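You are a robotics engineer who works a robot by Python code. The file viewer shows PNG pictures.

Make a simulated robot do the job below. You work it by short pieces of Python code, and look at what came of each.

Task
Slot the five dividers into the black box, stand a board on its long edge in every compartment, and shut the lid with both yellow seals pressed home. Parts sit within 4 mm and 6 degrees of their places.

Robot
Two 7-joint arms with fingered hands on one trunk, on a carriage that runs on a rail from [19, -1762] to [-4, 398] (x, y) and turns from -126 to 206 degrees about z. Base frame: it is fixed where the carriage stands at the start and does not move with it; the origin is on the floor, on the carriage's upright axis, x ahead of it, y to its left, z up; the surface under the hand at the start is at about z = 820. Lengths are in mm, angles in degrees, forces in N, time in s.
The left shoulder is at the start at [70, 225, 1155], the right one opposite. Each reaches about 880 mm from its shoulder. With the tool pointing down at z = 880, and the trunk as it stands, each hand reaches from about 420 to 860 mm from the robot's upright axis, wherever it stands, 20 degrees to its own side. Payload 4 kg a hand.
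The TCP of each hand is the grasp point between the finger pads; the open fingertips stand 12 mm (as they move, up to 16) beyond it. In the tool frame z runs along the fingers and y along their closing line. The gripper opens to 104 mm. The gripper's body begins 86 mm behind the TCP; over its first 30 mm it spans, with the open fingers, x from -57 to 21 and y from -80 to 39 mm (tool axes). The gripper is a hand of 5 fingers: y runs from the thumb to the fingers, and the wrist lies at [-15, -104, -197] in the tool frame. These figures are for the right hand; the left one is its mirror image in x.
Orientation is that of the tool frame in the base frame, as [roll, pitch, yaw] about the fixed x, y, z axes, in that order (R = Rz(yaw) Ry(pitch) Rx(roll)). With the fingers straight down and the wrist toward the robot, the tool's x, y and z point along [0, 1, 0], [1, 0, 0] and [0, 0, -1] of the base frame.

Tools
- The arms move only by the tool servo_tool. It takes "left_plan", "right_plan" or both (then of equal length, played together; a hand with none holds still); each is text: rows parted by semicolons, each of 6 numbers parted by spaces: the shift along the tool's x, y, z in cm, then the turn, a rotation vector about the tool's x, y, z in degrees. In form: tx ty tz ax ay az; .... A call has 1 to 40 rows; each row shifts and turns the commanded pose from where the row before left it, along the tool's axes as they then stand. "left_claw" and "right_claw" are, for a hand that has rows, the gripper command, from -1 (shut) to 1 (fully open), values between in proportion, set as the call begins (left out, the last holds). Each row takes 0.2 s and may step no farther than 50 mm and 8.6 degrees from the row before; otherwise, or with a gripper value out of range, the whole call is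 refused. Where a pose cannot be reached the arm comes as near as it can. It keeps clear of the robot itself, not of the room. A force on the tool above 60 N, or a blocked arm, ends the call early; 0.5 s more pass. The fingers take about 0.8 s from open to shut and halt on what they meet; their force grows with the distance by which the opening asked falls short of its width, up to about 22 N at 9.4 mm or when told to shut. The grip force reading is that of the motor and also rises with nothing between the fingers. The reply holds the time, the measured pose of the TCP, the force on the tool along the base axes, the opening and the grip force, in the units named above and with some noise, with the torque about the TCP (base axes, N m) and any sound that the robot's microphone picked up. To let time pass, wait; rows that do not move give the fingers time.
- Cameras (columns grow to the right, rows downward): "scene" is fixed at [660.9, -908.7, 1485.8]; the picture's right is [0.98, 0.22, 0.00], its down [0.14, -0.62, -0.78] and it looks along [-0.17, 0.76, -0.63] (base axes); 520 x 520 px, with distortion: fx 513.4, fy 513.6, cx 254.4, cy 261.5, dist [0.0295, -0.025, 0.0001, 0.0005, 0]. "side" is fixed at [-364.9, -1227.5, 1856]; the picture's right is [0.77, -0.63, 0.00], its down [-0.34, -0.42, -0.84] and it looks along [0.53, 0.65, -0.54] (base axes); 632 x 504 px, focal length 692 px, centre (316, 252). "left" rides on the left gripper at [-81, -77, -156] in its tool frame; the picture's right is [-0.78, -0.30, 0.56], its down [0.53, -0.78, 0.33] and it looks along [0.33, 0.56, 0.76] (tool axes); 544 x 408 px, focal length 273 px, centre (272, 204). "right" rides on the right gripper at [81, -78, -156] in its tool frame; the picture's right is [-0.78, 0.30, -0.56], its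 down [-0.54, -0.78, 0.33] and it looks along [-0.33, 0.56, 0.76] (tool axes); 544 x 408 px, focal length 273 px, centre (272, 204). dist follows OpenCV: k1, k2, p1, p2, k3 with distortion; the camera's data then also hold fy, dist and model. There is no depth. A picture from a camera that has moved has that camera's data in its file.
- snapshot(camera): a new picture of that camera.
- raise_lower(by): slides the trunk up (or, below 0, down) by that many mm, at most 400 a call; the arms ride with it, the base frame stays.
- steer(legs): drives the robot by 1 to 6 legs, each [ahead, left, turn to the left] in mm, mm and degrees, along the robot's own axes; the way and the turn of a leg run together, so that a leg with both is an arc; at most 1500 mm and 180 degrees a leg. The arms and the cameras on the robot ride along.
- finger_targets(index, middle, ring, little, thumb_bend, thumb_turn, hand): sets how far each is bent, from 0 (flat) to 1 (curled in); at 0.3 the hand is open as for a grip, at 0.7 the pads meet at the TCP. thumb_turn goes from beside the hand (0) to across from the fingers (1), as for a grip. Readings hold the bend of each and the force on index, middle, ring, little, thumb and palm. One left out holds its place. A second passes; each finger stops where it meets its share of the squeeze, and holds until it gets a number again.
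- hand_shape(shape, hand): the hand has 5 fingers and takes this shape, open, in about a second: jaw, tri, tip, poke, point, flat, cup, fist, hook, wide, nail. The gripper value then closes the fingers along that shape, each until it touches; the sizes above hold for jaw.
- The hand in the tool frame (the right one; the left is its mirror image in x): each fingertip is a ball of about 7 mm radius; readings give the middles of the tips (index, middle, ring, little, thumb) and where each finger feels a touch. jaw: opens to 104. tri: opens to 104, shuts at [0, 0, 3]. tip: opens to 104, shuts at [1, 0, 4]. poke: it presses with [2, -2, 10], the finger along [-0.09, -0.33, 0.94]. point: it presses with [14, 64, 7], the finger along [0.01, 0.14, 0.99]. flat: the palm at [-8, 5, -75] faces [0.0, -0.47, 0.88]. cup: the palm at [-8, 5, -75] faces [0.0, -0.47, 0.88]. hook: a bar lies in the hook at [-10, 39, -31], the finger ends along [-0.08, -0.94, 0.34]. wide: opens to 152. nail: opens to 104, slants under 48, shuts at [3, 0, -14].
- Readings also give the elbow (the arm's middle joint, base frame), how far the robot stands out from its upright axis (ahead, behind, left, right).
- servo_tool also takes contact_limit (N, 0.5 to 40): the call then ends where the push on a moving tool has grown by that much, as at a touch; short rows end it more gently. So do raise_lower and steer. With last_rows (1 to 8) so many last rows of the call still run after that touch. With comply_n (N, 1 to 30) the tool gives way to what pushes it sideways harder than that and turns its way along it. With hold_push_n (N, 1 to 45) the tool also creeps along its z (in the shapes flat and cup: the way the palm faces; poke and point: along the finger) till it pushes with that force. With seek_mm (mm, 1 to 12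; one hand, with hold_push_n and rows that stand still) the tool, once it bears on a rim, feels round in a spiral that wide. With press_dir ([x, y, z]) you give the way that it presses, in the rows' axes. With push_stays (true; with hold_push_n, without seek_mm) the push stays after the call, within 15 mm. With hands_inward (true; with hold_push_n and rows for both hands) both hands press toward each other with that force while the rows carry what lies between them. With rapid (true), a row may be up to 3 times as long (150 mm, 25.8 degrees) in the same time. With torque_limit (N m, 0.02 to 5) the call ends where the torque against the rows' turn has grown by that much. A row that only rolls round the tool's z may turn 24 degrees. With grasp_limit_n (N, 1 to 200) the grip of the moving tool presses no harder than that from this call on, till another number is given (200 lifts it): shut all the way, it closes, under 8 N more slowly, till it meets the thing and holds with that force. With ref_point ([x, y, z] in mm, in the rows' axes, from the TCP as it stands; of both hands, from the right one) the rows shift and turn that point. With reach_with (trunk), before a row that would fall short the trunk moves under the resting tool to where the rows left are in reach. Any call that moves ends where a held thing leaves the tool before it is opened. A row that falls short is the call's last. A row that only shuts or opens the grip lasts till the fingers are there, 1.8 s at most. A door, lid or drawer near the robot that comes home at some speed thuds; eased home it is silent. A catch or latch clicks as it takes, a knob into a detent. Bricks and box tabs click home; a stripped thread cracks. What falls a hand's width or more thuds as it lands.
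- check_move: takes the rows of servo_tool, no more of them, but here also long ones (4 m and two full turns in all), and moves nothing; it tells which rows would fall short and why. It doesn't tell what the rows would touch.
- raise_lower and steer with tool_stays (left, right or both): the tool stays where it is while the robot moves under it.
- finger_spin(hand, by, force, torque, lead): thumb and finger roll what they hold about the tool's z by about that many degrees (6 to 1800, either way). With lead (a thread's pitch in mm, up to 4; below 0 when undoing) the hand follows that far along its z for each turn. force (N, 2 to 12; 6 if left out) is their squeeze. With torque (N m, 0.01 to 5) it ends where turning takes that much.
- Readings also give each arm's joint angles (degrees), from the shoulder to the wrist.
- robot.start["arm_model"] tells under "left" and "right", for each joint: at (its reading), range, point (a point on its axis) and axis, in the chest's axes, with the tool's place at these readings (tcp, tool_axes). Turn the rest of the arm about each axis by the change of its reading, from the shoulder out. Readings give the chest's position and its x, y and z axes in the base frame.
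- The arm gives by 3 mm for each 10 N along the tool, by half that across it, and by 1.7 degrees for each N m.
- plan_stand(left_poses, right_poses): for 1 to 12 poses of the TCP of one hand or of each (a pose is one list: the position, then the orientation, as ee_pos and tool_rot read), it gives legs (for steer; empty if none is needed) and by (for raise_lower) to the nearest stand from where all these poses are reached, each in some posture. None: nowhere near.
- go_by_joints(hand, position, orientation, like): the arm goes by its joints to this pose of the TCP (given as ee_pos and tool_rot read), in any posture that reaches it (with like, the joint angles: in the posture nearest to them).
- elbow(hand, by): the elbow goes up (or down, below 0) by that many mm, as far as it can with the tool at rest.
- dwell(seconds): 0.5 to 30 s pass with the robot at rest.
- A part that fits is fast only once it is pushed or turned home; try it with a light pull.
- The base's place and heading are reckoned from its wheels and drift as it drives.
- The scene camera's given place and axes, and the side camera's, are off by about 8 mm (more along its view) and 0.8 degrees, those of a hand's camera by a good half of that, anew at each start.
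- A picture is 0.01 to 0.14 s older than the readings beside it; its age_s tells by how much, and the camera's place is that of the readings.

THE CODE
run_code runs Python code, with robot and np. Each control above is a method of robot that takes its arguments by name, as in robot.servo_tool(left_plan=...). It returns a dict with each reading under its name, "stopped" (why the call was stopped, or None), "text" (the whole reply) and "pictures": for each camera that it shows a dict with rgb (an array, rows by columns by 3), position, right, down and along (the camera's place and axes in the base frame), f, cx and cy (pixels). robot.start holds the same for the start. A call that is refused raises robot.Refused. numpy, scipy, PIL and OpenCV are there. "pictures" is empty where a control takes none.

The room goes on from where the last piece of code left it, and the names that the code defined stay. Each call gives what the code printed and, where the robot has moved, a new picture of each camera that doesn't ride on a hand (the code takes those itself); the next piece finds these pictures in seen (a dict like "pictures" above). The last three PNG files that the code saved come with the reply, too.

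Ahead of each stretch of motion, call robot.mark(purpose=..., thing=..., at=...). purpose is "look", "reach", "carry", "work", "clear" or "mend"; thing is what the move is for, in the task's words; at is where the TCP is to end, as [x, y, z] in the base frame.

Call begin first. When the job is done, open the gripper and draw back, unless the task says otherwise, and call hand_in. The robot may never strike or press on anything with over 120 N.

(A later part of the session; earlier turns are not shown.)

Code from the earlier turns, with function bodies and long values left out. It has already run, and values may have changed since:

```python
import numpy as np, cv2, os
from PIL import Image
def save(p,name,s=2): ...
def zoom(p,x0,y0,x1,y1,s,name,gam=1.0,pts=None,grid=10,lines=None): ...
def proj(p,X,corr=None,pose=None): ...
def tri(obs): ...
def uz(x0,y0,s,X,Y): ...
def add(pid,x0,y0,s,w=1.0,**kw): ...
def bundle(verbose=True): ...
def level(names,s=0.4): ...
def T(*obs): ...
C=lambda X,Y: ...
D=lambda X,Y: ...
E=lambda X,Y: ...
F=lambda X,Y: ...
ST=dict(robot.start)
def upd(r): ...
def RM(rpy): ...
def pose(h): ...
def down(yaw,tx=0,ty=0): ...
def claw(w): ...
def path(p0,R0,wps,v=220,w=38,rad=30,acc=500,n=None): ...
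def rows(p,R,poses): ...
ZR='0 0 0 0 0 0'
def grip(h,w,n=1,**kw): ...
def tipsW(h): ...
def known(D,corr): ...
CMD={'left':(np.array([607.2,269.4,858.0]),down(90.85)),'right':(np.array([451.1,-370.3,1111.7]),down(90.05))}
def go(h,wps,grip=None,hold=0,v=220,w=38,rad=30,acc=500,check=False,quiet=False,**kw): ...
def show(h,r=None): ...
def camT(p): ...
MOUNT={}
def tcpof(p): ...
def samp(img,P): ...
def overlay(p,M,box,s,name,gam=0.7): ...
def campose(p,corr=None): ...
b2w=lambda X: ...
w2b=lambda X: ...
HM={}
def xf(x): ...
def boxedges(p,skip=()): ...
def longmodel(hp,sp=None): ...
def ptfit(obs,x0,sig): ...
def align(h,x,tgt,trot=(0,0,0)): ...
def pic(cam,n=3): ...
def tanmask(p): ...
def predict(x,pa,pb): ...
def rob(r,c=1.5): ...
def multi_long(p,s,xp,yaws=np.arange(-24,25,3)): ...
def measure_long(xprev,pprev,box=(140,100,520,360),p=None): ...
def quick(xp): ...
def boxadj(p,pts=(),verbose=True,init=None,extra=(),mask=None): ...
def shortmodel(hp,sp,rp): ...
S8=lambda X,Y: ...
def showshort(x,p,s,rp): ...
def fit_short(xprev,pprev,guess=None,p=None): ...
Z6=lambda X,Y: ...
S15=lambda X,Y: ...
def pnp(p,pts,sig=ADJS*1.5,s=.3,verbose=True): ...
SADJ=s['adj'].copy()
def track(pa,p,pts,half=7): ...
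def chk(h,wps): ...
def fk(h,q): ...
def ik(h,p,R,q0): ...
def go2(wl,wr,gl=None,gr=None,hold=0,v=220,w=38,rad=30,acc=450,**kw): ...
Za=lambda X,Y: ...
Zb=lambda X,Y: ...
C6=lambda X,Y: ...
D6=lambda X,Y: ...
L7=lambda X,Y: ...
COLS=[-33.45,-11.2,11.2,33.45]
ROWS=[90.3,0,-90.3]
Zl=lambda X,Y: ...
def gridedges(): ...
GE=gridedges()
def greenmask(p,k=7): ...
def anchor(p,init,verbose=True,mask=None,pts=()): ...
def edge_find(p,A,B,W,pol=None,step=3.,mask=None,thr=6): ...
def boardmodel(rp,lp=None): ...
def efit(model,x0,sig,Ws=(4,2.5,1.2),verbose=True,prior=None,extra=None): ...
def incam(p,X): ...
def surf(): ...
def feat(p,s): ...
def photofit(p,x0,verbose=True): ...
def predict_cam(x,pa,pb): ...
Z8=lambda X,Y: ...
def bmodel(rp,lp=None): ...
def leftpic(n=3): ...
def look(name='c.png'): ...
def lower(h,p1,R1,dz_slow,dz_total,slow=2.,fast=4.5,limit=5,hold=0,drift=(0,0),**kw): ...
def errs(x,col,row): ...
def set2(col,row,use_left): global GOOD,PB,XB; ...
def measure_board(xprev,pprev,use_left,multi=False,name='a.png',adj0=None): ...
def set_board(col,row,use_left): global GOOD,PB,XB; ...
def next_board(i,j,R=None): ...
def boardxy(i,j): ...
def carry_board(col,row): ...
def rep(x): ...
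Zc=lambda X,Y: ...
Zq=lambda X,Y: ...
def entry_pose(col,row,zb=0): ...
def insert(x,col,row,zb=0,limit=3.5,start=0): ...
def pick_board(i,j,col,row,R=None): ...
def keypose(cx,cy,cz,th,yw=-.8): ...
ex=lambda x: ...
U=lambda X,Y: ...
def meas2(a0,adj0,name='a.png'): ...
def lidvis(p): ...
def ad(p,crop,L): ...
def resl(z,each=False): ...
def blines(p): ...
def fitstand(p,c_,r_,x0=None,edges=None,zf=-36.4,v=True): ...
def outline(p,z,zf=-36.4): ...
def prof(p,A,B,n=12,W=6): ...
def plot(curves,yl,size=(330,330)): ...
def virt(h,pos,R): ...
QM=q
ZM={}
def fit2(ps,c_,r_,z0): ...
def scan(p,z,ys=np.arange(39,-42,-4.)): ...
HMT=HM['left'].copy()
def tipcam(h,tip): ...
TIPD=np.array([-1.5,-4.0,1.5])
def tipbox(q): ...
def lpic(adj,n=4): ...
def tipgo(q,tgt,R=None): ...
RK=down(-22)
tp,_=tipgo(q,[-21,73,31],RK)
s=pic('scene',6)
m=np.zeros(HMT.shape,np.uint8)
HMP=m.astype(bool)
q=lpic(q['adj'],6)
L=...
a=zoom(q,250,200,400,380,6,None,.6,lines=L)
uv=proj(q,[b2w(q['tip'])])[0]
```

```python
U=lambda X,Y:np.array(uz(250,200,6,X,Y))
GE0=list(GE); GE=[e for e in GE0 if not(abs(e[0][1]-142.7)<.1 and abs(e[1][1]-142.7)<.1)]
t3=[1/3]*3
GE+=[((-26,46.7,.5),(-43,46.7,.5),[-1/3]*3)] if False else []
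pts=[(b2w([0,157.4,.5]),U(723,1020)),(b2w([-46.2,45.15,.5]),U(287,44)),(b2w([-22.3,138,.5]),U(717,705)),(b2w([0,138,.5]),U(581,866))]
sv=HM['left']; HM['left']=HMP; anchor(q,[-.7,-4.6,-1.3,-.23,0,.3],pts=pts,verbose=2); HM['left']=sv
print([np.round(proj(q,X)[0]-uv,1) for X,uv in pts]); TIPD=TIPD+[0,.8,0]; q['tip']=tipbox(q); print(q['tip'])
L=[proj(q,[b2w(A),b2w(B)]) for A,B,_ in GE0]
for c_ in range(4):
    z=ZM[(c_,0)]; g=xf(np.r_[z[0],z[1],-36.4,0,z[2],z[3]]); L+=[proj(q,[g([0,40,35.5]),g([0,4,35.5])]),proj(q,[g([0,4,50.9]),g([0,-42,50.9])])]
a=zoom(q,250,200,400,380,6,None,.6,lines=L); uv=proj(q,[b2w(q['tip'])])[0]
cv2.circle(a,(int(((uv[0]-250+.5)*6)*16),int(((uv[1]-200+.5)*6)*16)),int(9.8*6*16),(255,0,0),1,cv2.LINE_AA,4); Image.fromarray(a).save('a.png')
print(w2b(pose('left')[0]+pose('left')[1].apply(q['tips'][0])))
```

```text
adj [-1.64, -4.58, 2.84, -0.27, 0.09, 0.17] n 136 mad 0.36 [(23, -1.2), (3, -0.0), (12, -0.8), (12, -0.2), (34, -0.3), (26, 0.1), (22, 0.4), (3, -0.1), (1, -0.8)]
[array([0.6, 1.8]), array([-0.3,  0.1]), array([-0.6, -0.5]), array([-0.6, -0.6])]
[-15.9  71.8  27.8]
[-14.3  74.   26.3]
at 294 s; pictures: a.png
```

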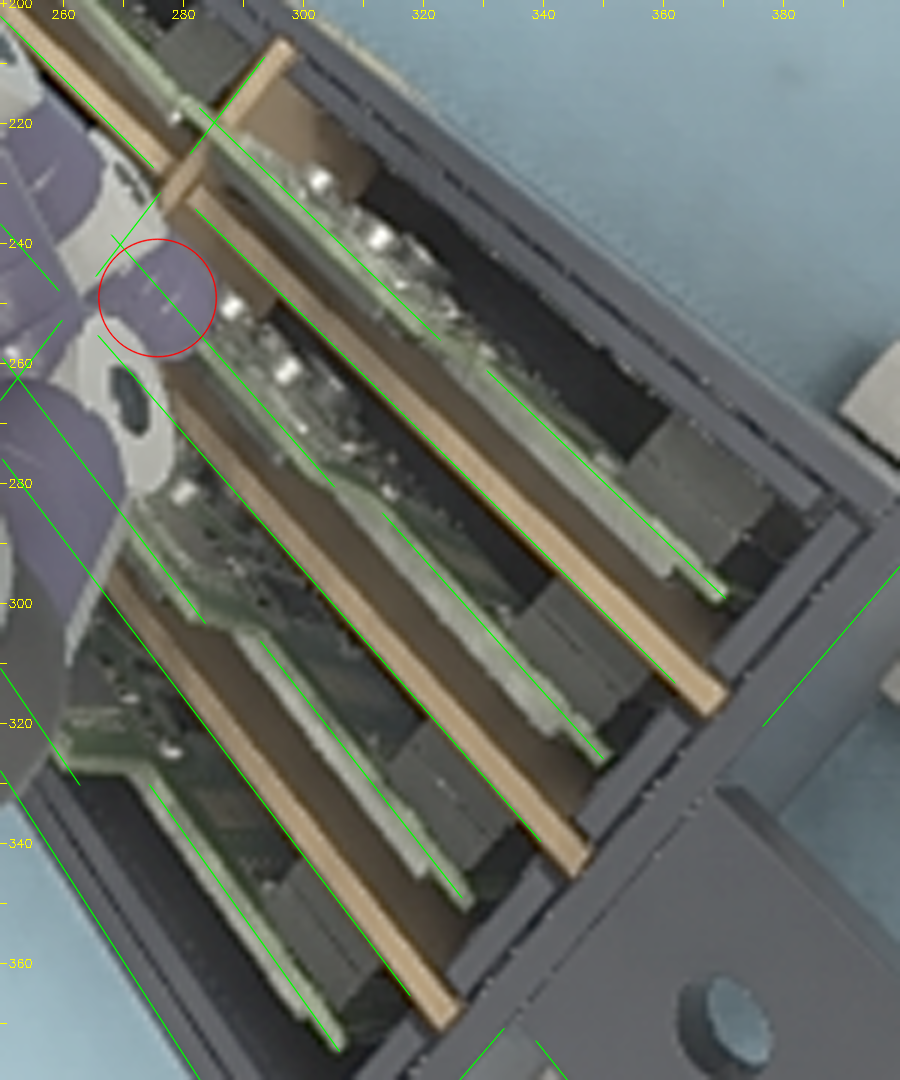

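```python
ADJL=np.array([-1.0,-4.3,1.0,-.22,0,.2])
def lpic(adj=None,n=4):
    q=pic('left',n); sv=HM['left']; HM['left']=HMP; mad=anchor(q,ADJL if adj is None else adj); HM['left']=sv; q['tip']=tipbox(q); q['cmd']=CMD['left']
    print('tip',q['tip'],'fk',w2b(pose('left')[0]+pose('left')[1].apply(q['tips'][0]))); return q
def tipmove(q,tgts,limit=3,hold=0):
    ps=[tipgo(q,t) for t in tgts]; r=upd(robot.servo_tool(left_plan='; '.join(rows(*CMD['left'],ps)+[ZR]*hold),contact_limit=limit))
    CMD['left']=ps[-1] if r['stopped'] is None else pose('left'); show('left',r); return r
def view(q,name='a.png',r_=0,box=(240,195,390,350)):
    a=zoom(q,*box,6,None,.6); uv=proj(q,[b2w(q['tip'])])[0]
    cv2.circle(a,(int(((uv[0]-box[0]+.5)*6)*16),int(((uv[1]-box[1]+.5)*6)*16)),int(9.8*6*16),(255,0,0),1,cv2.LINE_AA,4); Image.fromarray(a).save(name)
q['tip']=np.array([-16.2,72.5,28.]); 
r=tipmove(q,[(-19,73,26),(-20.2,73,22.5),(-20.2,73,19),(-20,73,16.5),(-19.8,73,14.5)])
q=lpic(); view(q)
```

```text
left t 295.1 pos [523.5, -22.0, 878.6] rot [-179.9, 0.1, -21.8] F [-0.4, -0.1, -0.6] T [0.0, 0.04, -0.04] w 0.1 ff [0.0, 0.0, 0.0, 0.1, 0.0, 0.0] stop None
adj [-1.32, -3.51, 2.37, -0.18, 0.03, 0.06] n 112 mad 0.42 
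tip [-19.3  73.2  14.4] fk [-18.2  75.3  12.8]
at 295 s; pictures: scene, side, a.png
```

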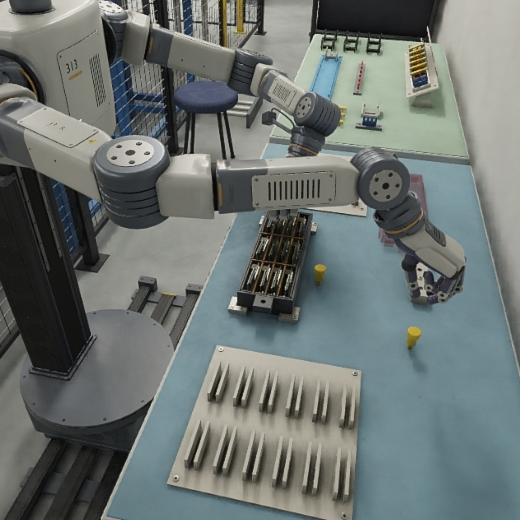

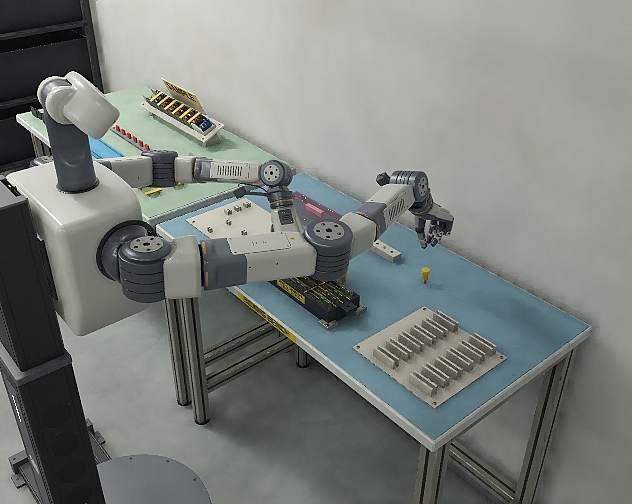

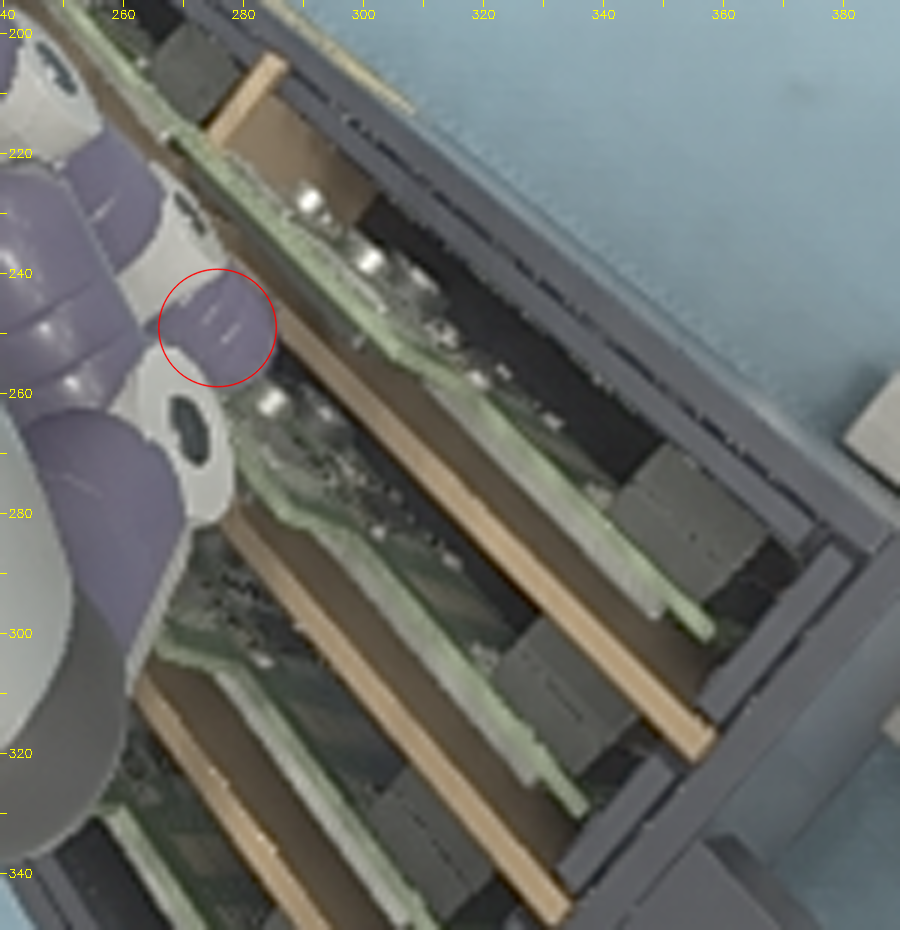

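```python
r=tipmove(q,[(x,73.2,13.8) for x in(-17.3,-15.3,-13.7,-12.4,-11.2)])
q=lpic(); view(q)
z,m=fitstand(q,1,0,x0=np.array([COLS[1]+5,ROWS[0]+.5,0,0]),edges=[([0,40,35.5],[0,7,35.5]),([0,4,38],[0,4,49]),([0,3,50.9],[0,-6,50.9])])
s=pic('scene',6); s['adj']=SADJ; zoom(s,255,200,320,250,12,'b.png',.6,pts=proj(s,[b2w(q['tip'])]));
```

```text
left t 296.7 pos [530.7, -21.8, 879.1] rot [-179.9, 0.1, -21.8] F [0.3, 0.3, 0.0] T [0.01, 0.0, 0.0] w 0.1 ff [0.1, 0.1, 0.0, 0.0, 0.0, 0.0] stop None
adj [-1.61, -4.22, 3.35, -0.08, 0.01, 0.11] n 127 mad 0.27 
tip [-12.3  73.1  14.4] fk [-11.   75.4  13.3]
1 0 x-centre 2.9 lean 4.5 yaw -0.0 conn top -5.9 shield bot 7.0 7.0 tab end 6.8 [17, 2, 4] [0.1 0.2 0.2]
at 297 s; pictures: scene, side, a.png, b.png
```

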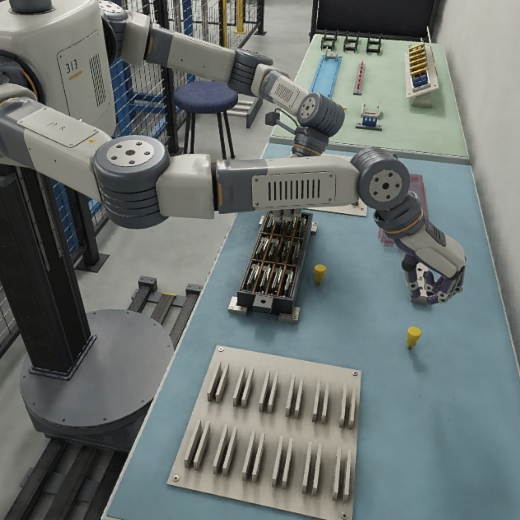

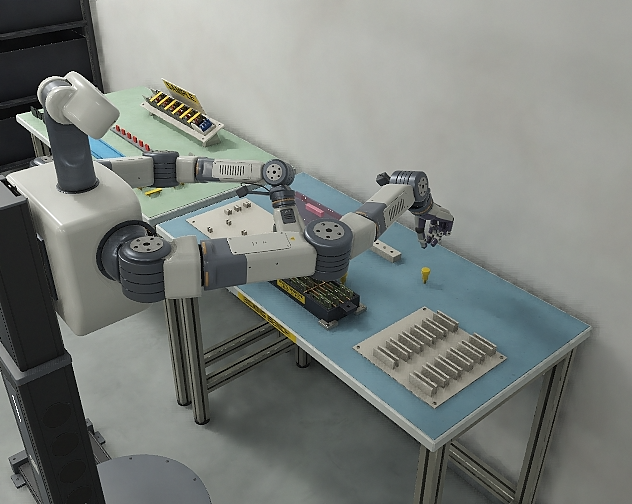

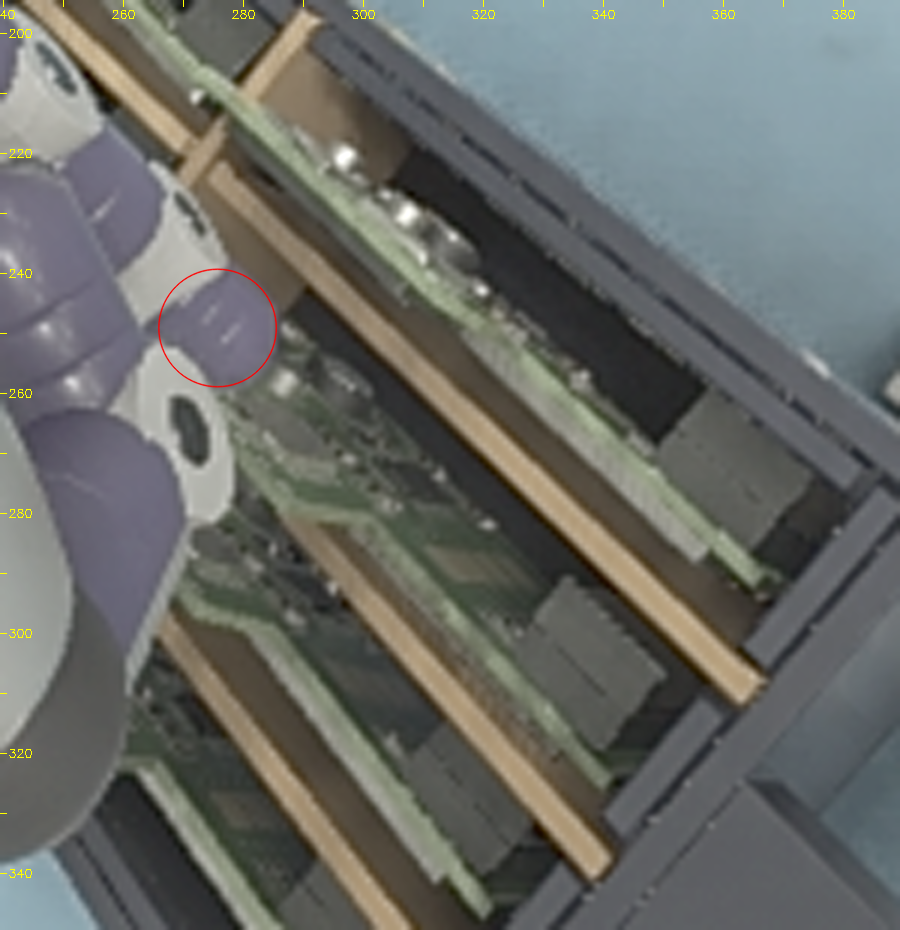

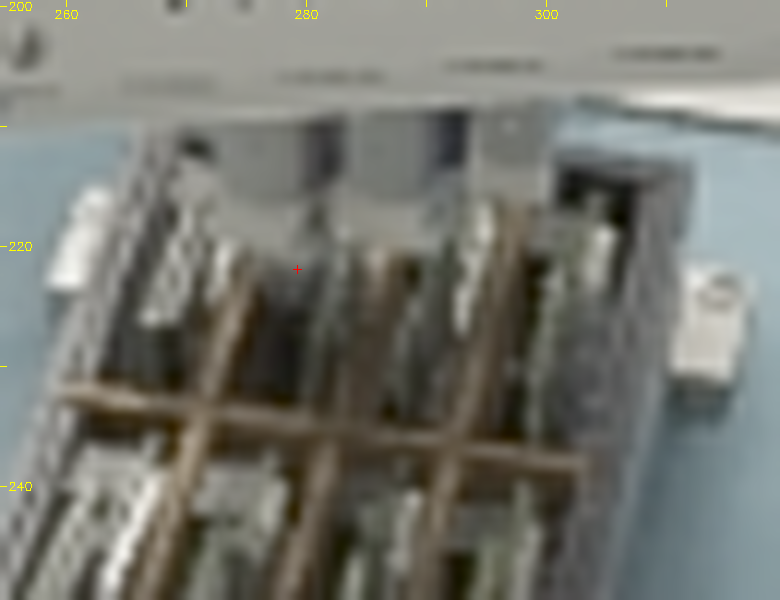

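```python
g=xf(np.r_[z[0],z[1],-36.4,0,z[2],z[3]]); zoom(q,270,240,360,330,9,'b.png',.5,lines=[proj(q,[g([-.8,-20,0]),g([-.8,22,0])]),proj(q,[g([0,40,35.5]),g([0,4,35.5])])])
ps=[tipgo(q,t)[0] for t in[(-16,73.2,15.5),(-16,73.2,27),(2,73.2,27),(3,73.2,24.5)]]
go('left',[(a,None) for a in ps],v=50,acc=200,rad=5,hold=1)
q=lpic(); view(q)
E2=[([0,40,35.5],[0,7,35.5]),([0,4,38],[0,4,49]),([0,3,50.9],[0,-30,50.9])]
for l0 in(-2,4): fitstand(q,1,0,x0=np.array([COLS[1]+2.9,ROWS[0]+.5,l0,0]),edges=E2)
fitstand(q,0,0,x0=ZM[(0,0)],edges=E2);
```

```text
left t 298.1 pos [546.0, -23.5, 889.4] rot [-180.0, 0.1, -21.8] F [-0.6, 0.2, -0.1] T [0.0, -0.01, 0.02] w 0.1 ff [0.1, 0.0, 0.1, 0.1, 0.1, 0.1] stop None
adj [-1.13, -4.54, 2.28, -0.05, 0.09, 0.19] n 189 mad 0.19 
tip [ 2.9 71.8 25. ] fk [ 4.2 73.6 23.6]
1 0 x-centre 4.8 lean -5.2 yaw 0.2 conn top -9.6 shield bot 8.1 8.3 tab end 0.4 [16, 2, 13] [0.1 0.1 0.1]
1 0 x-centre 2.9 lean 4.0 yaw 0.0 conn top -6.2 shield bot 7.0 7.0 tab end 6.5 [0, 0, 0] [0 0 0]
0 0 x-centre 3.4 lean -2.6 yaw -1.3 conn top -8.7 shield bot 7.8 6.2 tab end 0.2 [17, 2, 13] [0.1 0.1 0.1]
at 298 s; pictures: scene, side, b.png, a.png
```

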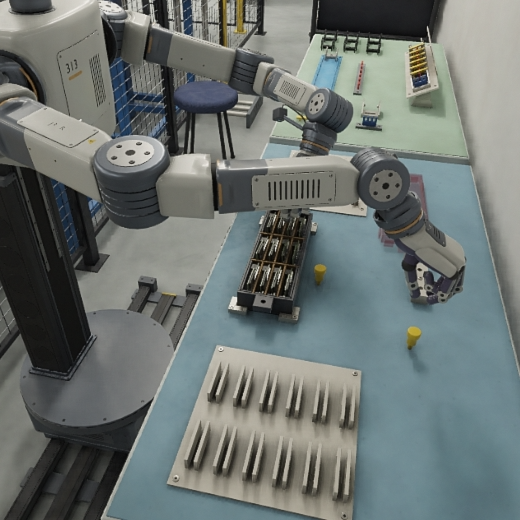

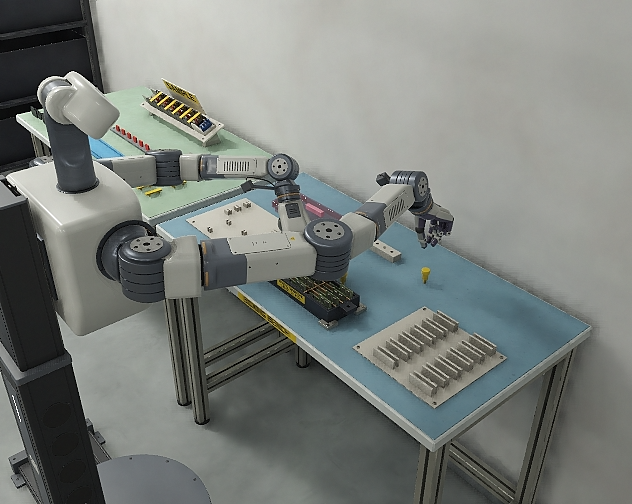

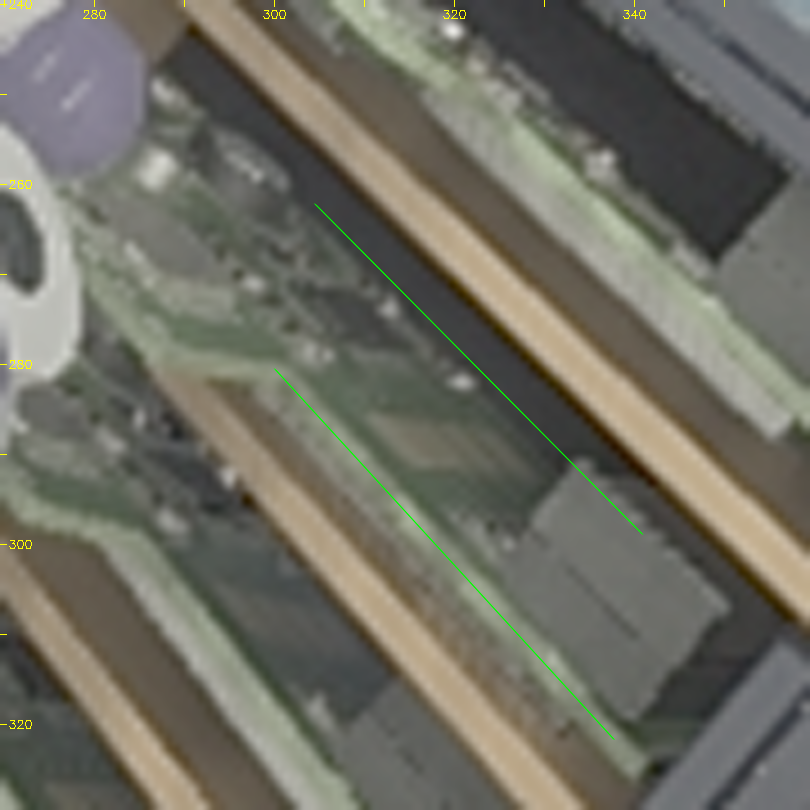

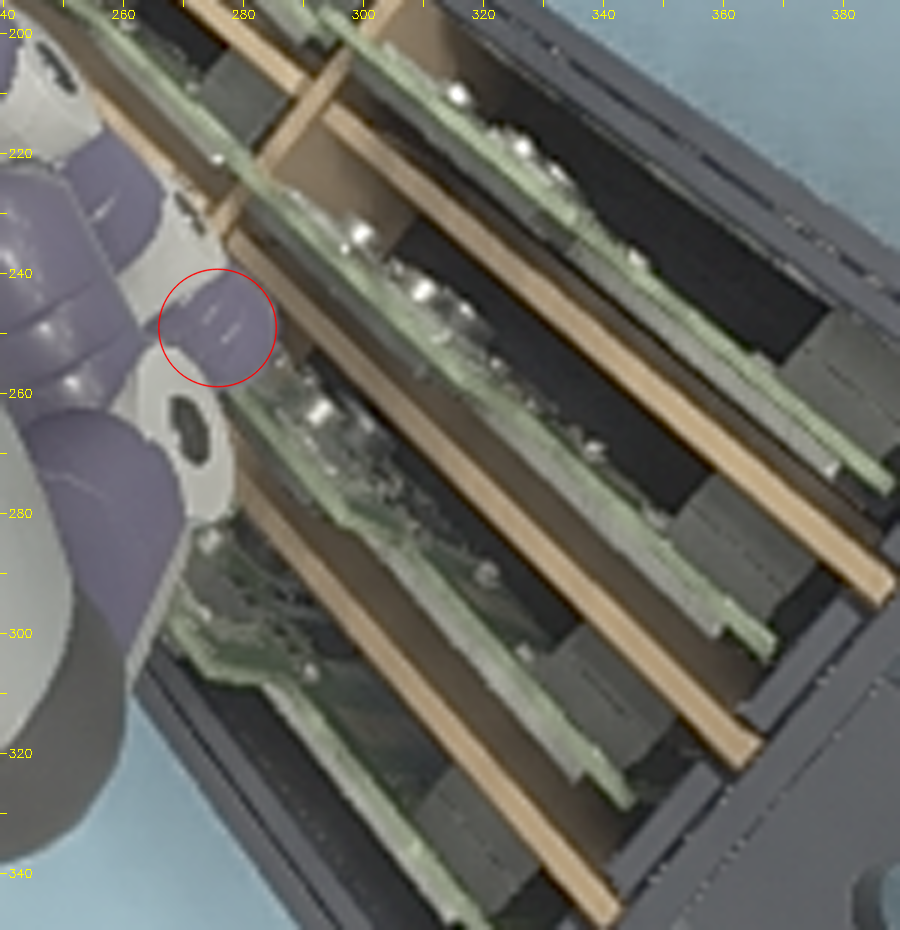

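```python
def foot(q,c_,r_,z,ys=(-2,18)):
    g=xf(np.r_[z[0],z[1],-36.4,0,z[2],z[3]]); o,v=prof(q,g([-.8,ys[0],0]),g([-.8,ys[1],0]),n=24,W=6); return o,v
q=lpic(n=16); ims=[]; ims2=[]
for c_ in(1,2,3):
    z,_=fitstand(q,c_,0,x0=np.array([COLS[c_]+(4.8,5.6,3.1)[c_-1],ROWS[0]+.5,(-5,-7.5,-2.3)[c_-1],(0,-1.3,0)[c_-1]]),edges=E2 if c_==1 else [([0,40,35.5],[0,7,35.5]),([0,3,50.9],[0,-8,50.9])])
    cs=[foot(q,c_,0,z,ys) for ys in[(-2,8),(8,18)]]
    ims.append(plot([(o,v[:,1]) for o,v in cs],(0,80),(420,300))); ims2.append(plot([(o,v[:,1]-.5*v[:,0]-.5*v[:,2]) for o,v in cs],(-5,20),(420,300)))
Image.fromarray(np.vstack([np.hstack(ims),np.hstack(ims2)])).save('a.png')
Qs=dict(q); Qs['rgb']=np.clip((q['rgb'].astype(float)-8)*3.2,0,255).astype(np.uint8); zoom(Qs,280,225,380,335,9,'b.png',1);
```

```text
adj [-1.13, -4.49, 2.32, -0.05, 0.09, 0.18] n 190 mad 0.20 
tip [ 2.9 71.8 24.9] fk [ 4.2 73.6 23.6]
1 0 x-centre 5.0 lean -5.4 yaw 0.3 conn top -9.6 shield bot 8.2 8.6 tab end 0.4 [16, 2, 13] [0.1 0.1 0.1]
2 0 x-centre 3.8 lean -5.6 yaw -1.4 conn top -9.8 shield bot 8.0 6.3 tab end -2.2 [16, 4] [0.1 0.1]
3 0 x-centre 2.1 lean -1.9 yaw 0.1 conn top -10.4 shield bot 5.7 5.8 tab end 0.5 [16, 4] [0.1 0. ]
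at 298 s; pictures: a.png, b.png
```

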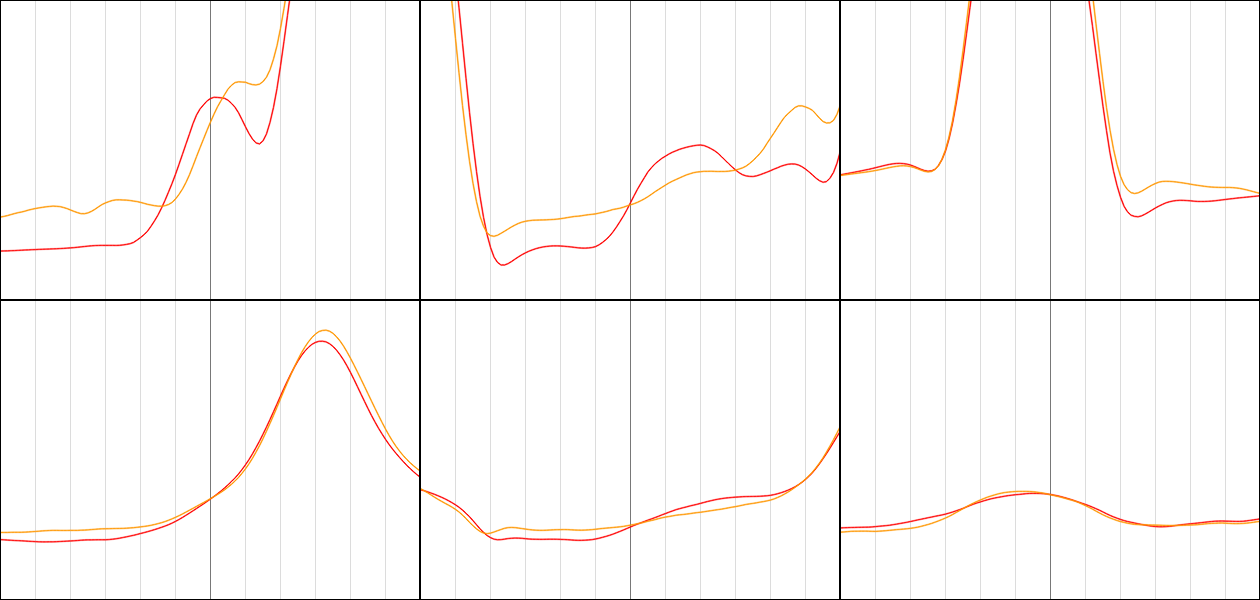

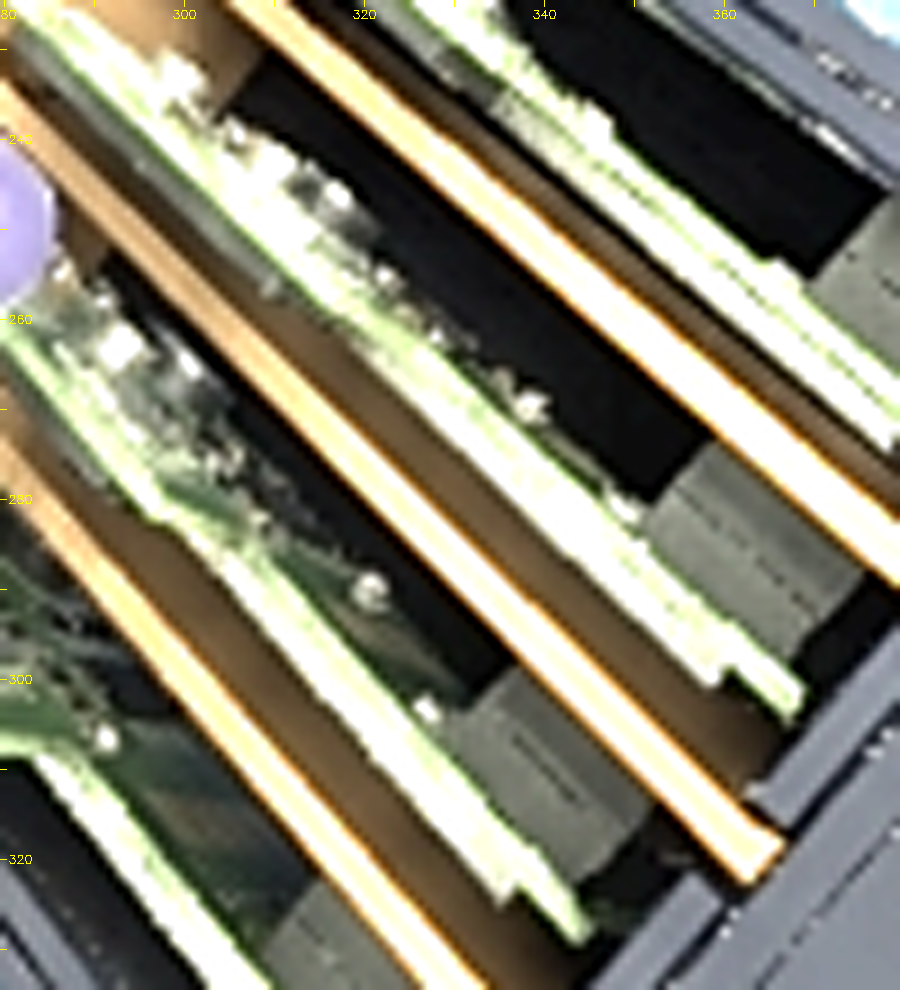

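```python
def nudge(q,c_,r_,x0,xe,y=None):
    c=COLS[c_]; y=q['tip'][1] if y is None else y
    T_=[(x0,y,21),(x0,y,17.5),(x0+.2,y,15),(x0+1.2,y,13.8)]+[(x,y,13.8) for x in np.linspace(x0+1.2,c+xe,5)[1:]]
    r=tipmove(q,T_); q=lpic()
    for k in range(2):
        e=c+XEND-q['tip'][0]
        if e<.35 or r['stopped'] is not None: break
        r=tipmove(q,[q['tip']+[e,0,0]]); q=lpic()
    z,m=fitstand(q,c_,r_,x0=np.array([c+3.2,ROWS[r_]+.5,4,0]),edges=[([0,40,35.5],[0,7,35.5]),([0,4,38],[0,4,49]),([0,3,50.9],[0,-6,50.9])])
    g=xf(np.r_[z[0],z[1],-36.4,0,z[2],z[3]]); zoom(q,255,225,375,345,8,'b.png',.5,lines=[proj(q,[g([-.8,-20,0]),g([-.8,22,0])])])
    return q
XEND=-.2
q=nudge(q,2,0,2.5,-.6,73)
```

```text
left t 300.1 pos [554.0, -19.1, 877.5] rot [-179.9, 0.1, -21.8] F [-0.8, -0.6, 0.4] T [-0.01, -0.01, -0.02] w 0.1 ff [0.7, 0.1, 0.0, 0.1, 0.0, 0.1] stop None
adj [-2.22, -3.45, 1.83, -0.07, 0.0, 0.1] n 179 mad 0.16 
tip [10.3 74.9 12.9] fk [12.3 77.9 11.7]
left t 300.9 pos [555.5, -18.3, 877.9] rot [-179.9, 0.1, -21.8] F [-0.9, 0.6, -0.1] T [-0.02, 0.01, -0.01] w 0.1 ff [1.0, 0.1, 0.0, 0.0, 0.1, 0.0] stop None
adj [-1.78, -3.78, 2.99, -0.02, 0.03, 0.1] n 184 mad 0.18 
tip [11.5 75.3 13.2] fk [13.8 78.7 12.1]
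2 0 x-centre -1.5 lean 10.6 yaw 0.2 conn top -6.9 shield bot 2.9 3.1 tab end 8.1 [16, 3, 3] [0.2 0.1 0. ]
at 301 s; pictures: scene, side, b.png
```

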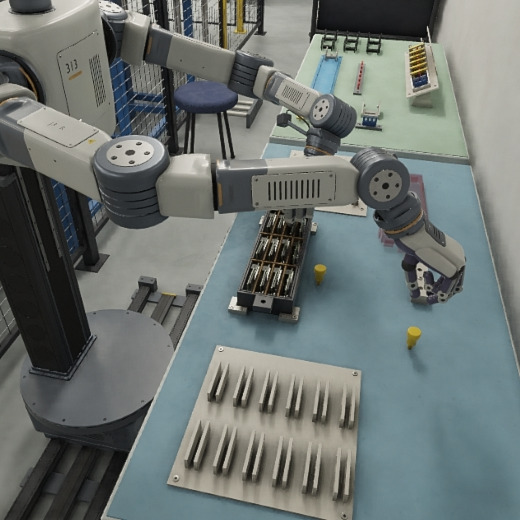

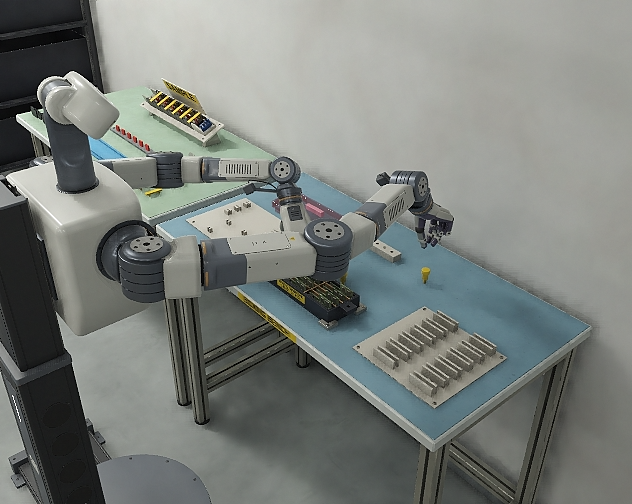

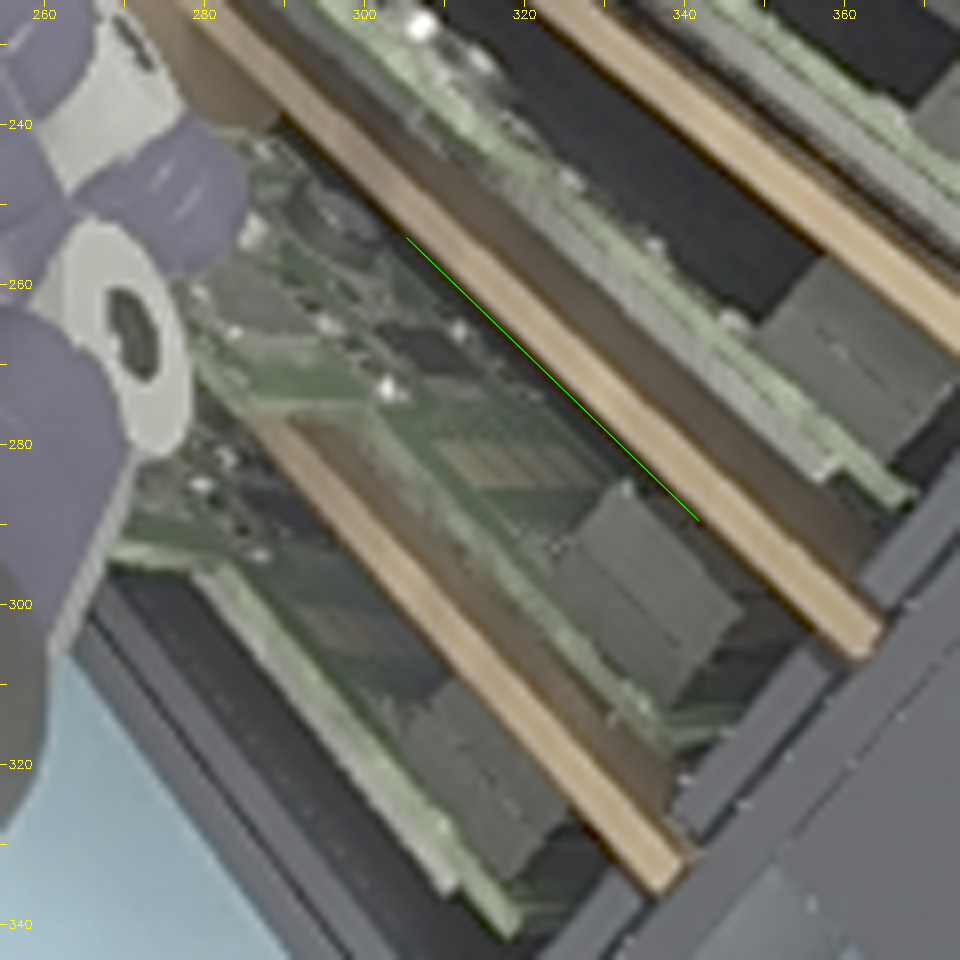

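```python
y=q['tip'][1]; ps=[tipgo(q,t)[0] for t in[(4.5,y,14.5),(3,y,27),(-4,y,27)]]
go('left',[(a,None) for a in ps],v=50,acc=200,rad=5,hold=1)
q=lpic(n=8); view(q)
for l0 in(-1,6): fitstand(q,2,0,x0=np.array([COLS[2]+2.,ROWS[0]+.5,l0,0]),edges=[([0,40,35.5],[0,7,35.5]),([0,3,50.9],[0,-8,50.9])])
fitstand(q,1,0,x0=np.array([COLS[1]+4.8,ROWS[0]+.5,-5,0]),edges=E2);
```

```text
left t 302.2 pos [540.7, -19.3, 891.7] rot [-179.9, 0.0, -21.8] F [0.0, 0.3, 0.2] T [0.02, -0.03, -0.02] w 0.1 ff [0.1, 0.0, 0.1, 0.0, 0.1, 0.0] stop None
adj [-0.81, -4.3, 3.02, -0.03, -0.04, 0.07] n 170 mad 0.16 
tip [-1.7 76.9 28.9] fk [ 0.3 79.9 26.7]
2 0 x-centre 6.8 lean -3.9 yaw -0.4 conn top -6.5 shield bot 10.6 10.0 tab end 3.0 [16, 2] [0.1 0.1]
2 0 x-centre -1.2 lean 9.5 yaw -0.2 conn top -7.0 shield bot 3.3 3.1 tab end 7.1 [16, 4] [0.1 0.1]
1 0 x-centre 4.5 lean -4.8 yaw 0.2 conn top -9.7 shield bot 7.8 8.0 tab end 0.4 [16, 2, 13] [0.1 0.  0.1]
at 302 s; pictures: scene, side, a.png
```

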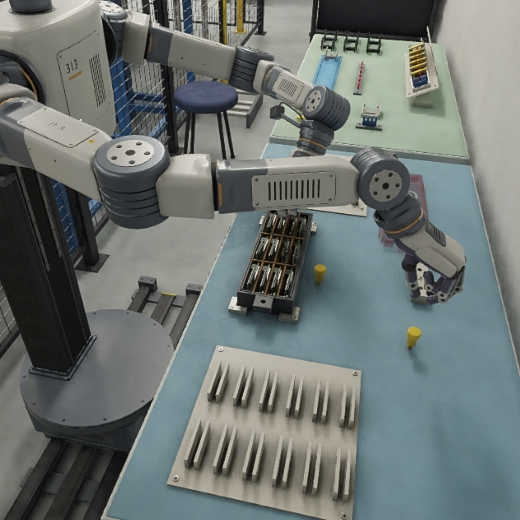

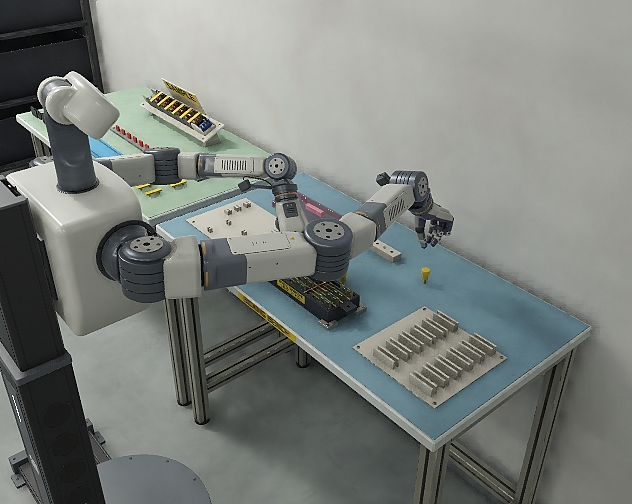

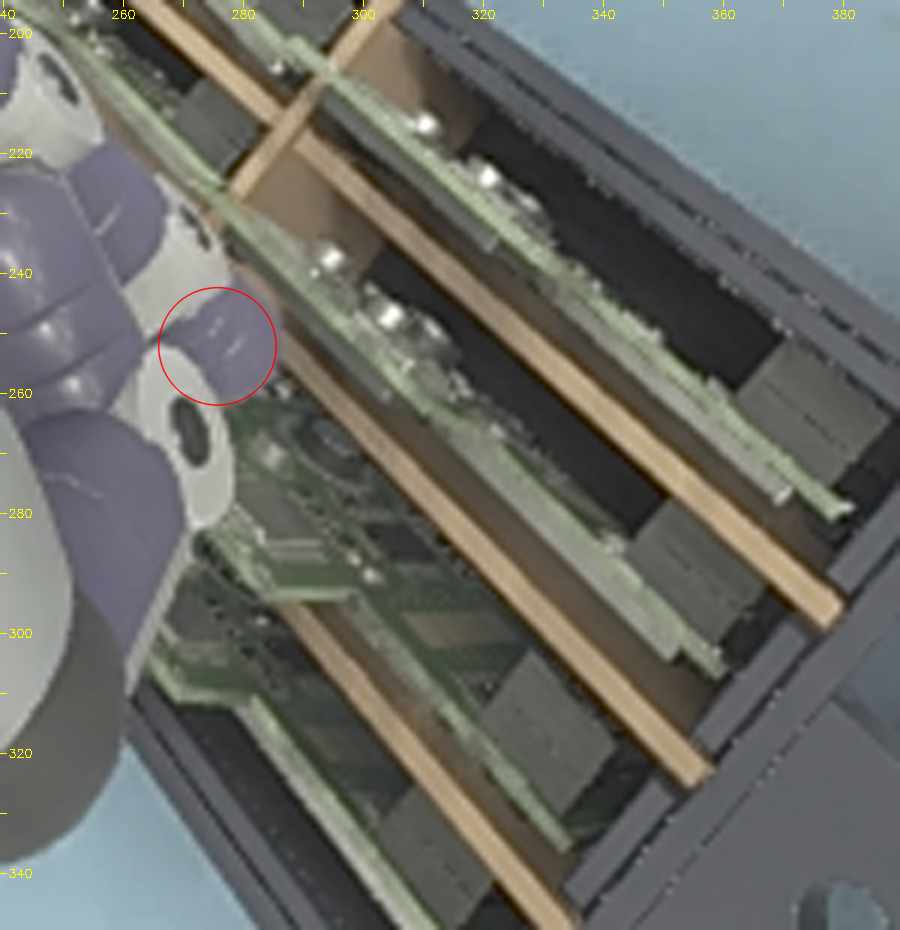

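```python
y=74; ps=[tipgo(q,t)[0] for t in[(26.5,y,27),(26.5,y,23)]]
go('left',[(a,None) for a in ps],v=50,acc=200,rad=4,hold=1,quiet=True)
q=lpic()
r=tipmove(q,[(26.3,y,20.5),(25.8,y,18.3),(23.5,y,18.3),(21,y,18.3),(18.7,y,18.3)])
q=lpic(n=8); view(q)
for l0 in(-1,5): fitstand(q,2,0,x0=np.array([COLS[2]+1.5,ROWS[0]+.5,l0,0]),edges=[([0,40,35.5],[0,7,35.5]),([0,3,50.9],[0,-10,50.9])])
```

```text
adj [-1.05, -4.42, 2.68, -0.21, 0.12, 0.17] n 236 mad 0.27 
tip [26.3 73.1 23.3] fk [26.7 75.3 21.3]
left t 304.8 pos [568.3, -22.6, 882.2] rot [-180.0, 0.0, -21.8] F [-0.6, 0.5, 2.5] T [0.01, 0.03, 0.01] w 0.1 ff [2.8, 0.0, 0.1, 0.1, 0.0, 0.0] stop stopped in row 4 (left hand): the force on the tool changed by as much as was asked; the commanded pose now lies on the row's line, as far along as the tool got
   > stopped in row 4 (left hand): the force on the tool changed by as much as was asked; the commanded pose now lies on the row's line, as far along as the tool got
adj [-0.66, -4.33, 3.51, -0.11, 0.1, 0.09] n 233 mad 0.23 
tip [25.1 72.5 19.5] fk [26.5 74.5 17.2]
2 0 x-centre 1.0 lean -2.8 yaw -0.9 conn top -11.4 shield bot 5.2 4.0 tab end -2.2 [0, 3] [0.  0.3]
2 0 x-centre -0.9 lean 9.7 yaw -0.4 conn top -6.6 shield bot 3.7 3.2 tab end 7.3 [17, 5] [0.1 0.4]
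at 305 s; pictures: scene, side, a.png
```

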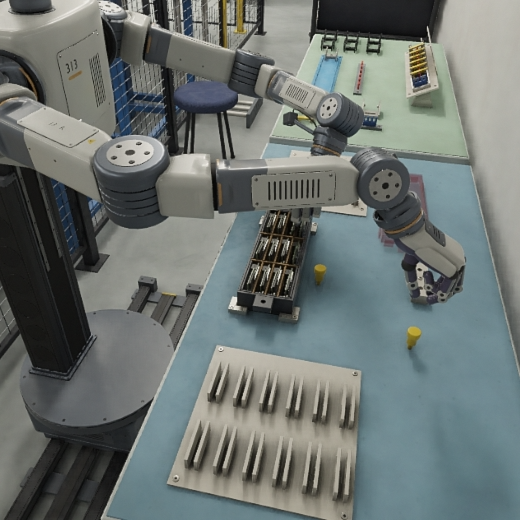

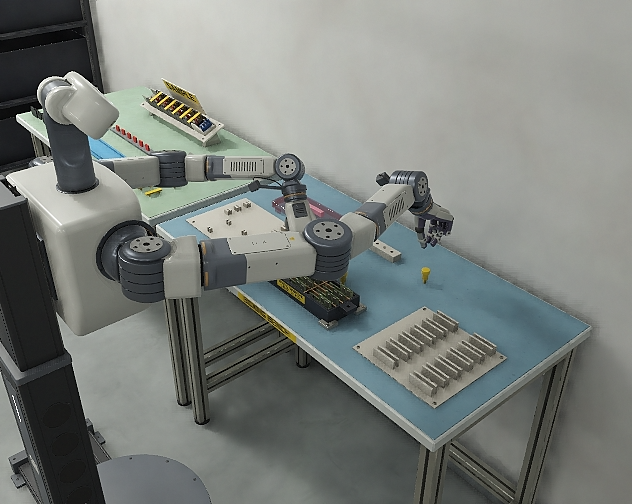

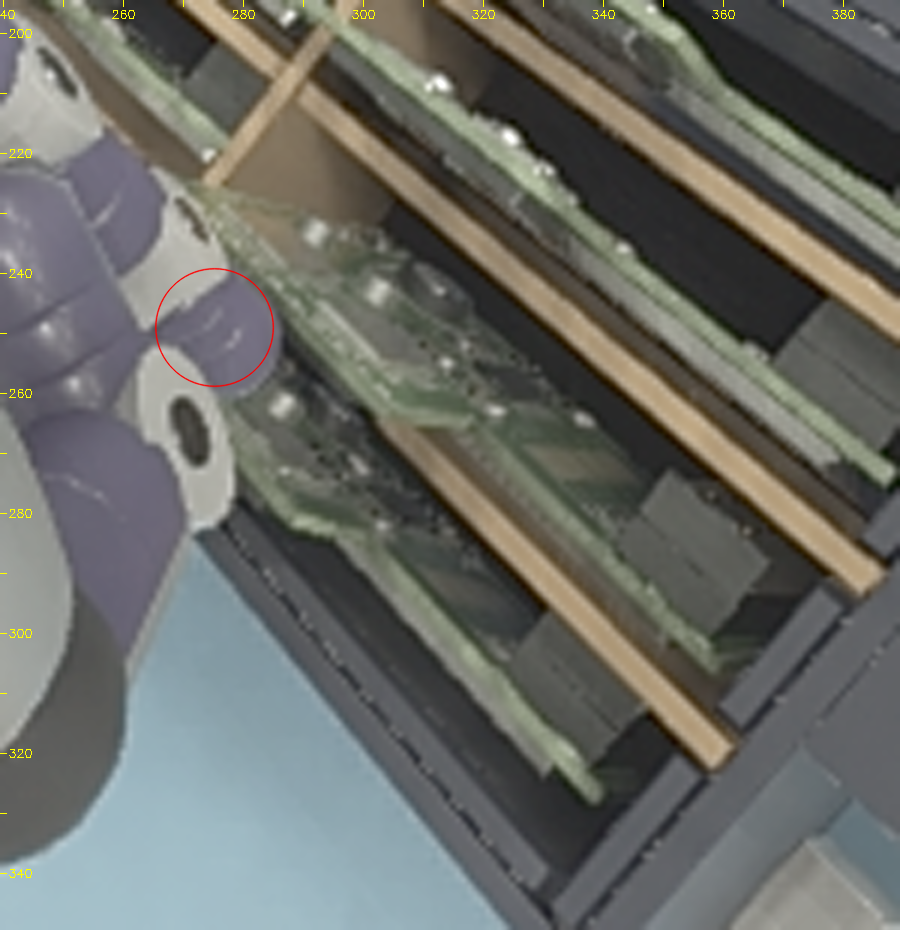

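```python
y=q['tip'][1]; z0=q['tip'][2]
r=tipmove(q,[(25,y,z0+1.4),(23.3,y,z0+1.8),(21.3,y,z0+2),(19.5,y,z0+2),(18,y,z0+2)],limit=4)
q=lpic(n=8); view(q)
for l0 in(-1,5): fitstand(q,2,0,x0=np.array([COLS[2]+1.5,ROWS[0]+.5,l0,0]),edges=[([0,40,35.5],[0,7,35.5]),([0,3,50.9],[0,-10,50.9])])
```

```text
left t 306.9 pos [560.4, -22.7, 884.3] rot [-179.9, 0.0, -21.8] F [0.0, -0.9, 2.3] T [0.0, -0.02, 0.0] w 0.1 ff [2.6, 0.0, 0.1, 0.1, 0.0, 0.0] stop stopped in row 5 (left hand): the force on the tool changed by as much as was asked; the commanded pose now lies on the row's line, as far along as the tool got
   > stopped in row 5 (left hand): the force on the tool changed by as much as was asked; the commanded pose now lies on the row's line, as far along as the tool got
adj [-0.75, -4.85, 3.4, 0.05, -0.1, 0.23] n 238 mad 0.30 
tip [15.9 70.3 19. ] fk [17.2 72.8 17.8]
2 0 x-centre -0.3 lean 0.9 yaw -2.7 conn top -9.5 shield bot 5.2 1.9 tab end -1.5 [17, 4] [0.1 0.1]
2 0 x-centre 1.5 lean 5.0 yaw 0.0 conn top -7.1 shield bot 5.6 5.6 tab end 5.9 [0, 0] [0 0]
at 307 s; pictures: scene, side, a.png
```

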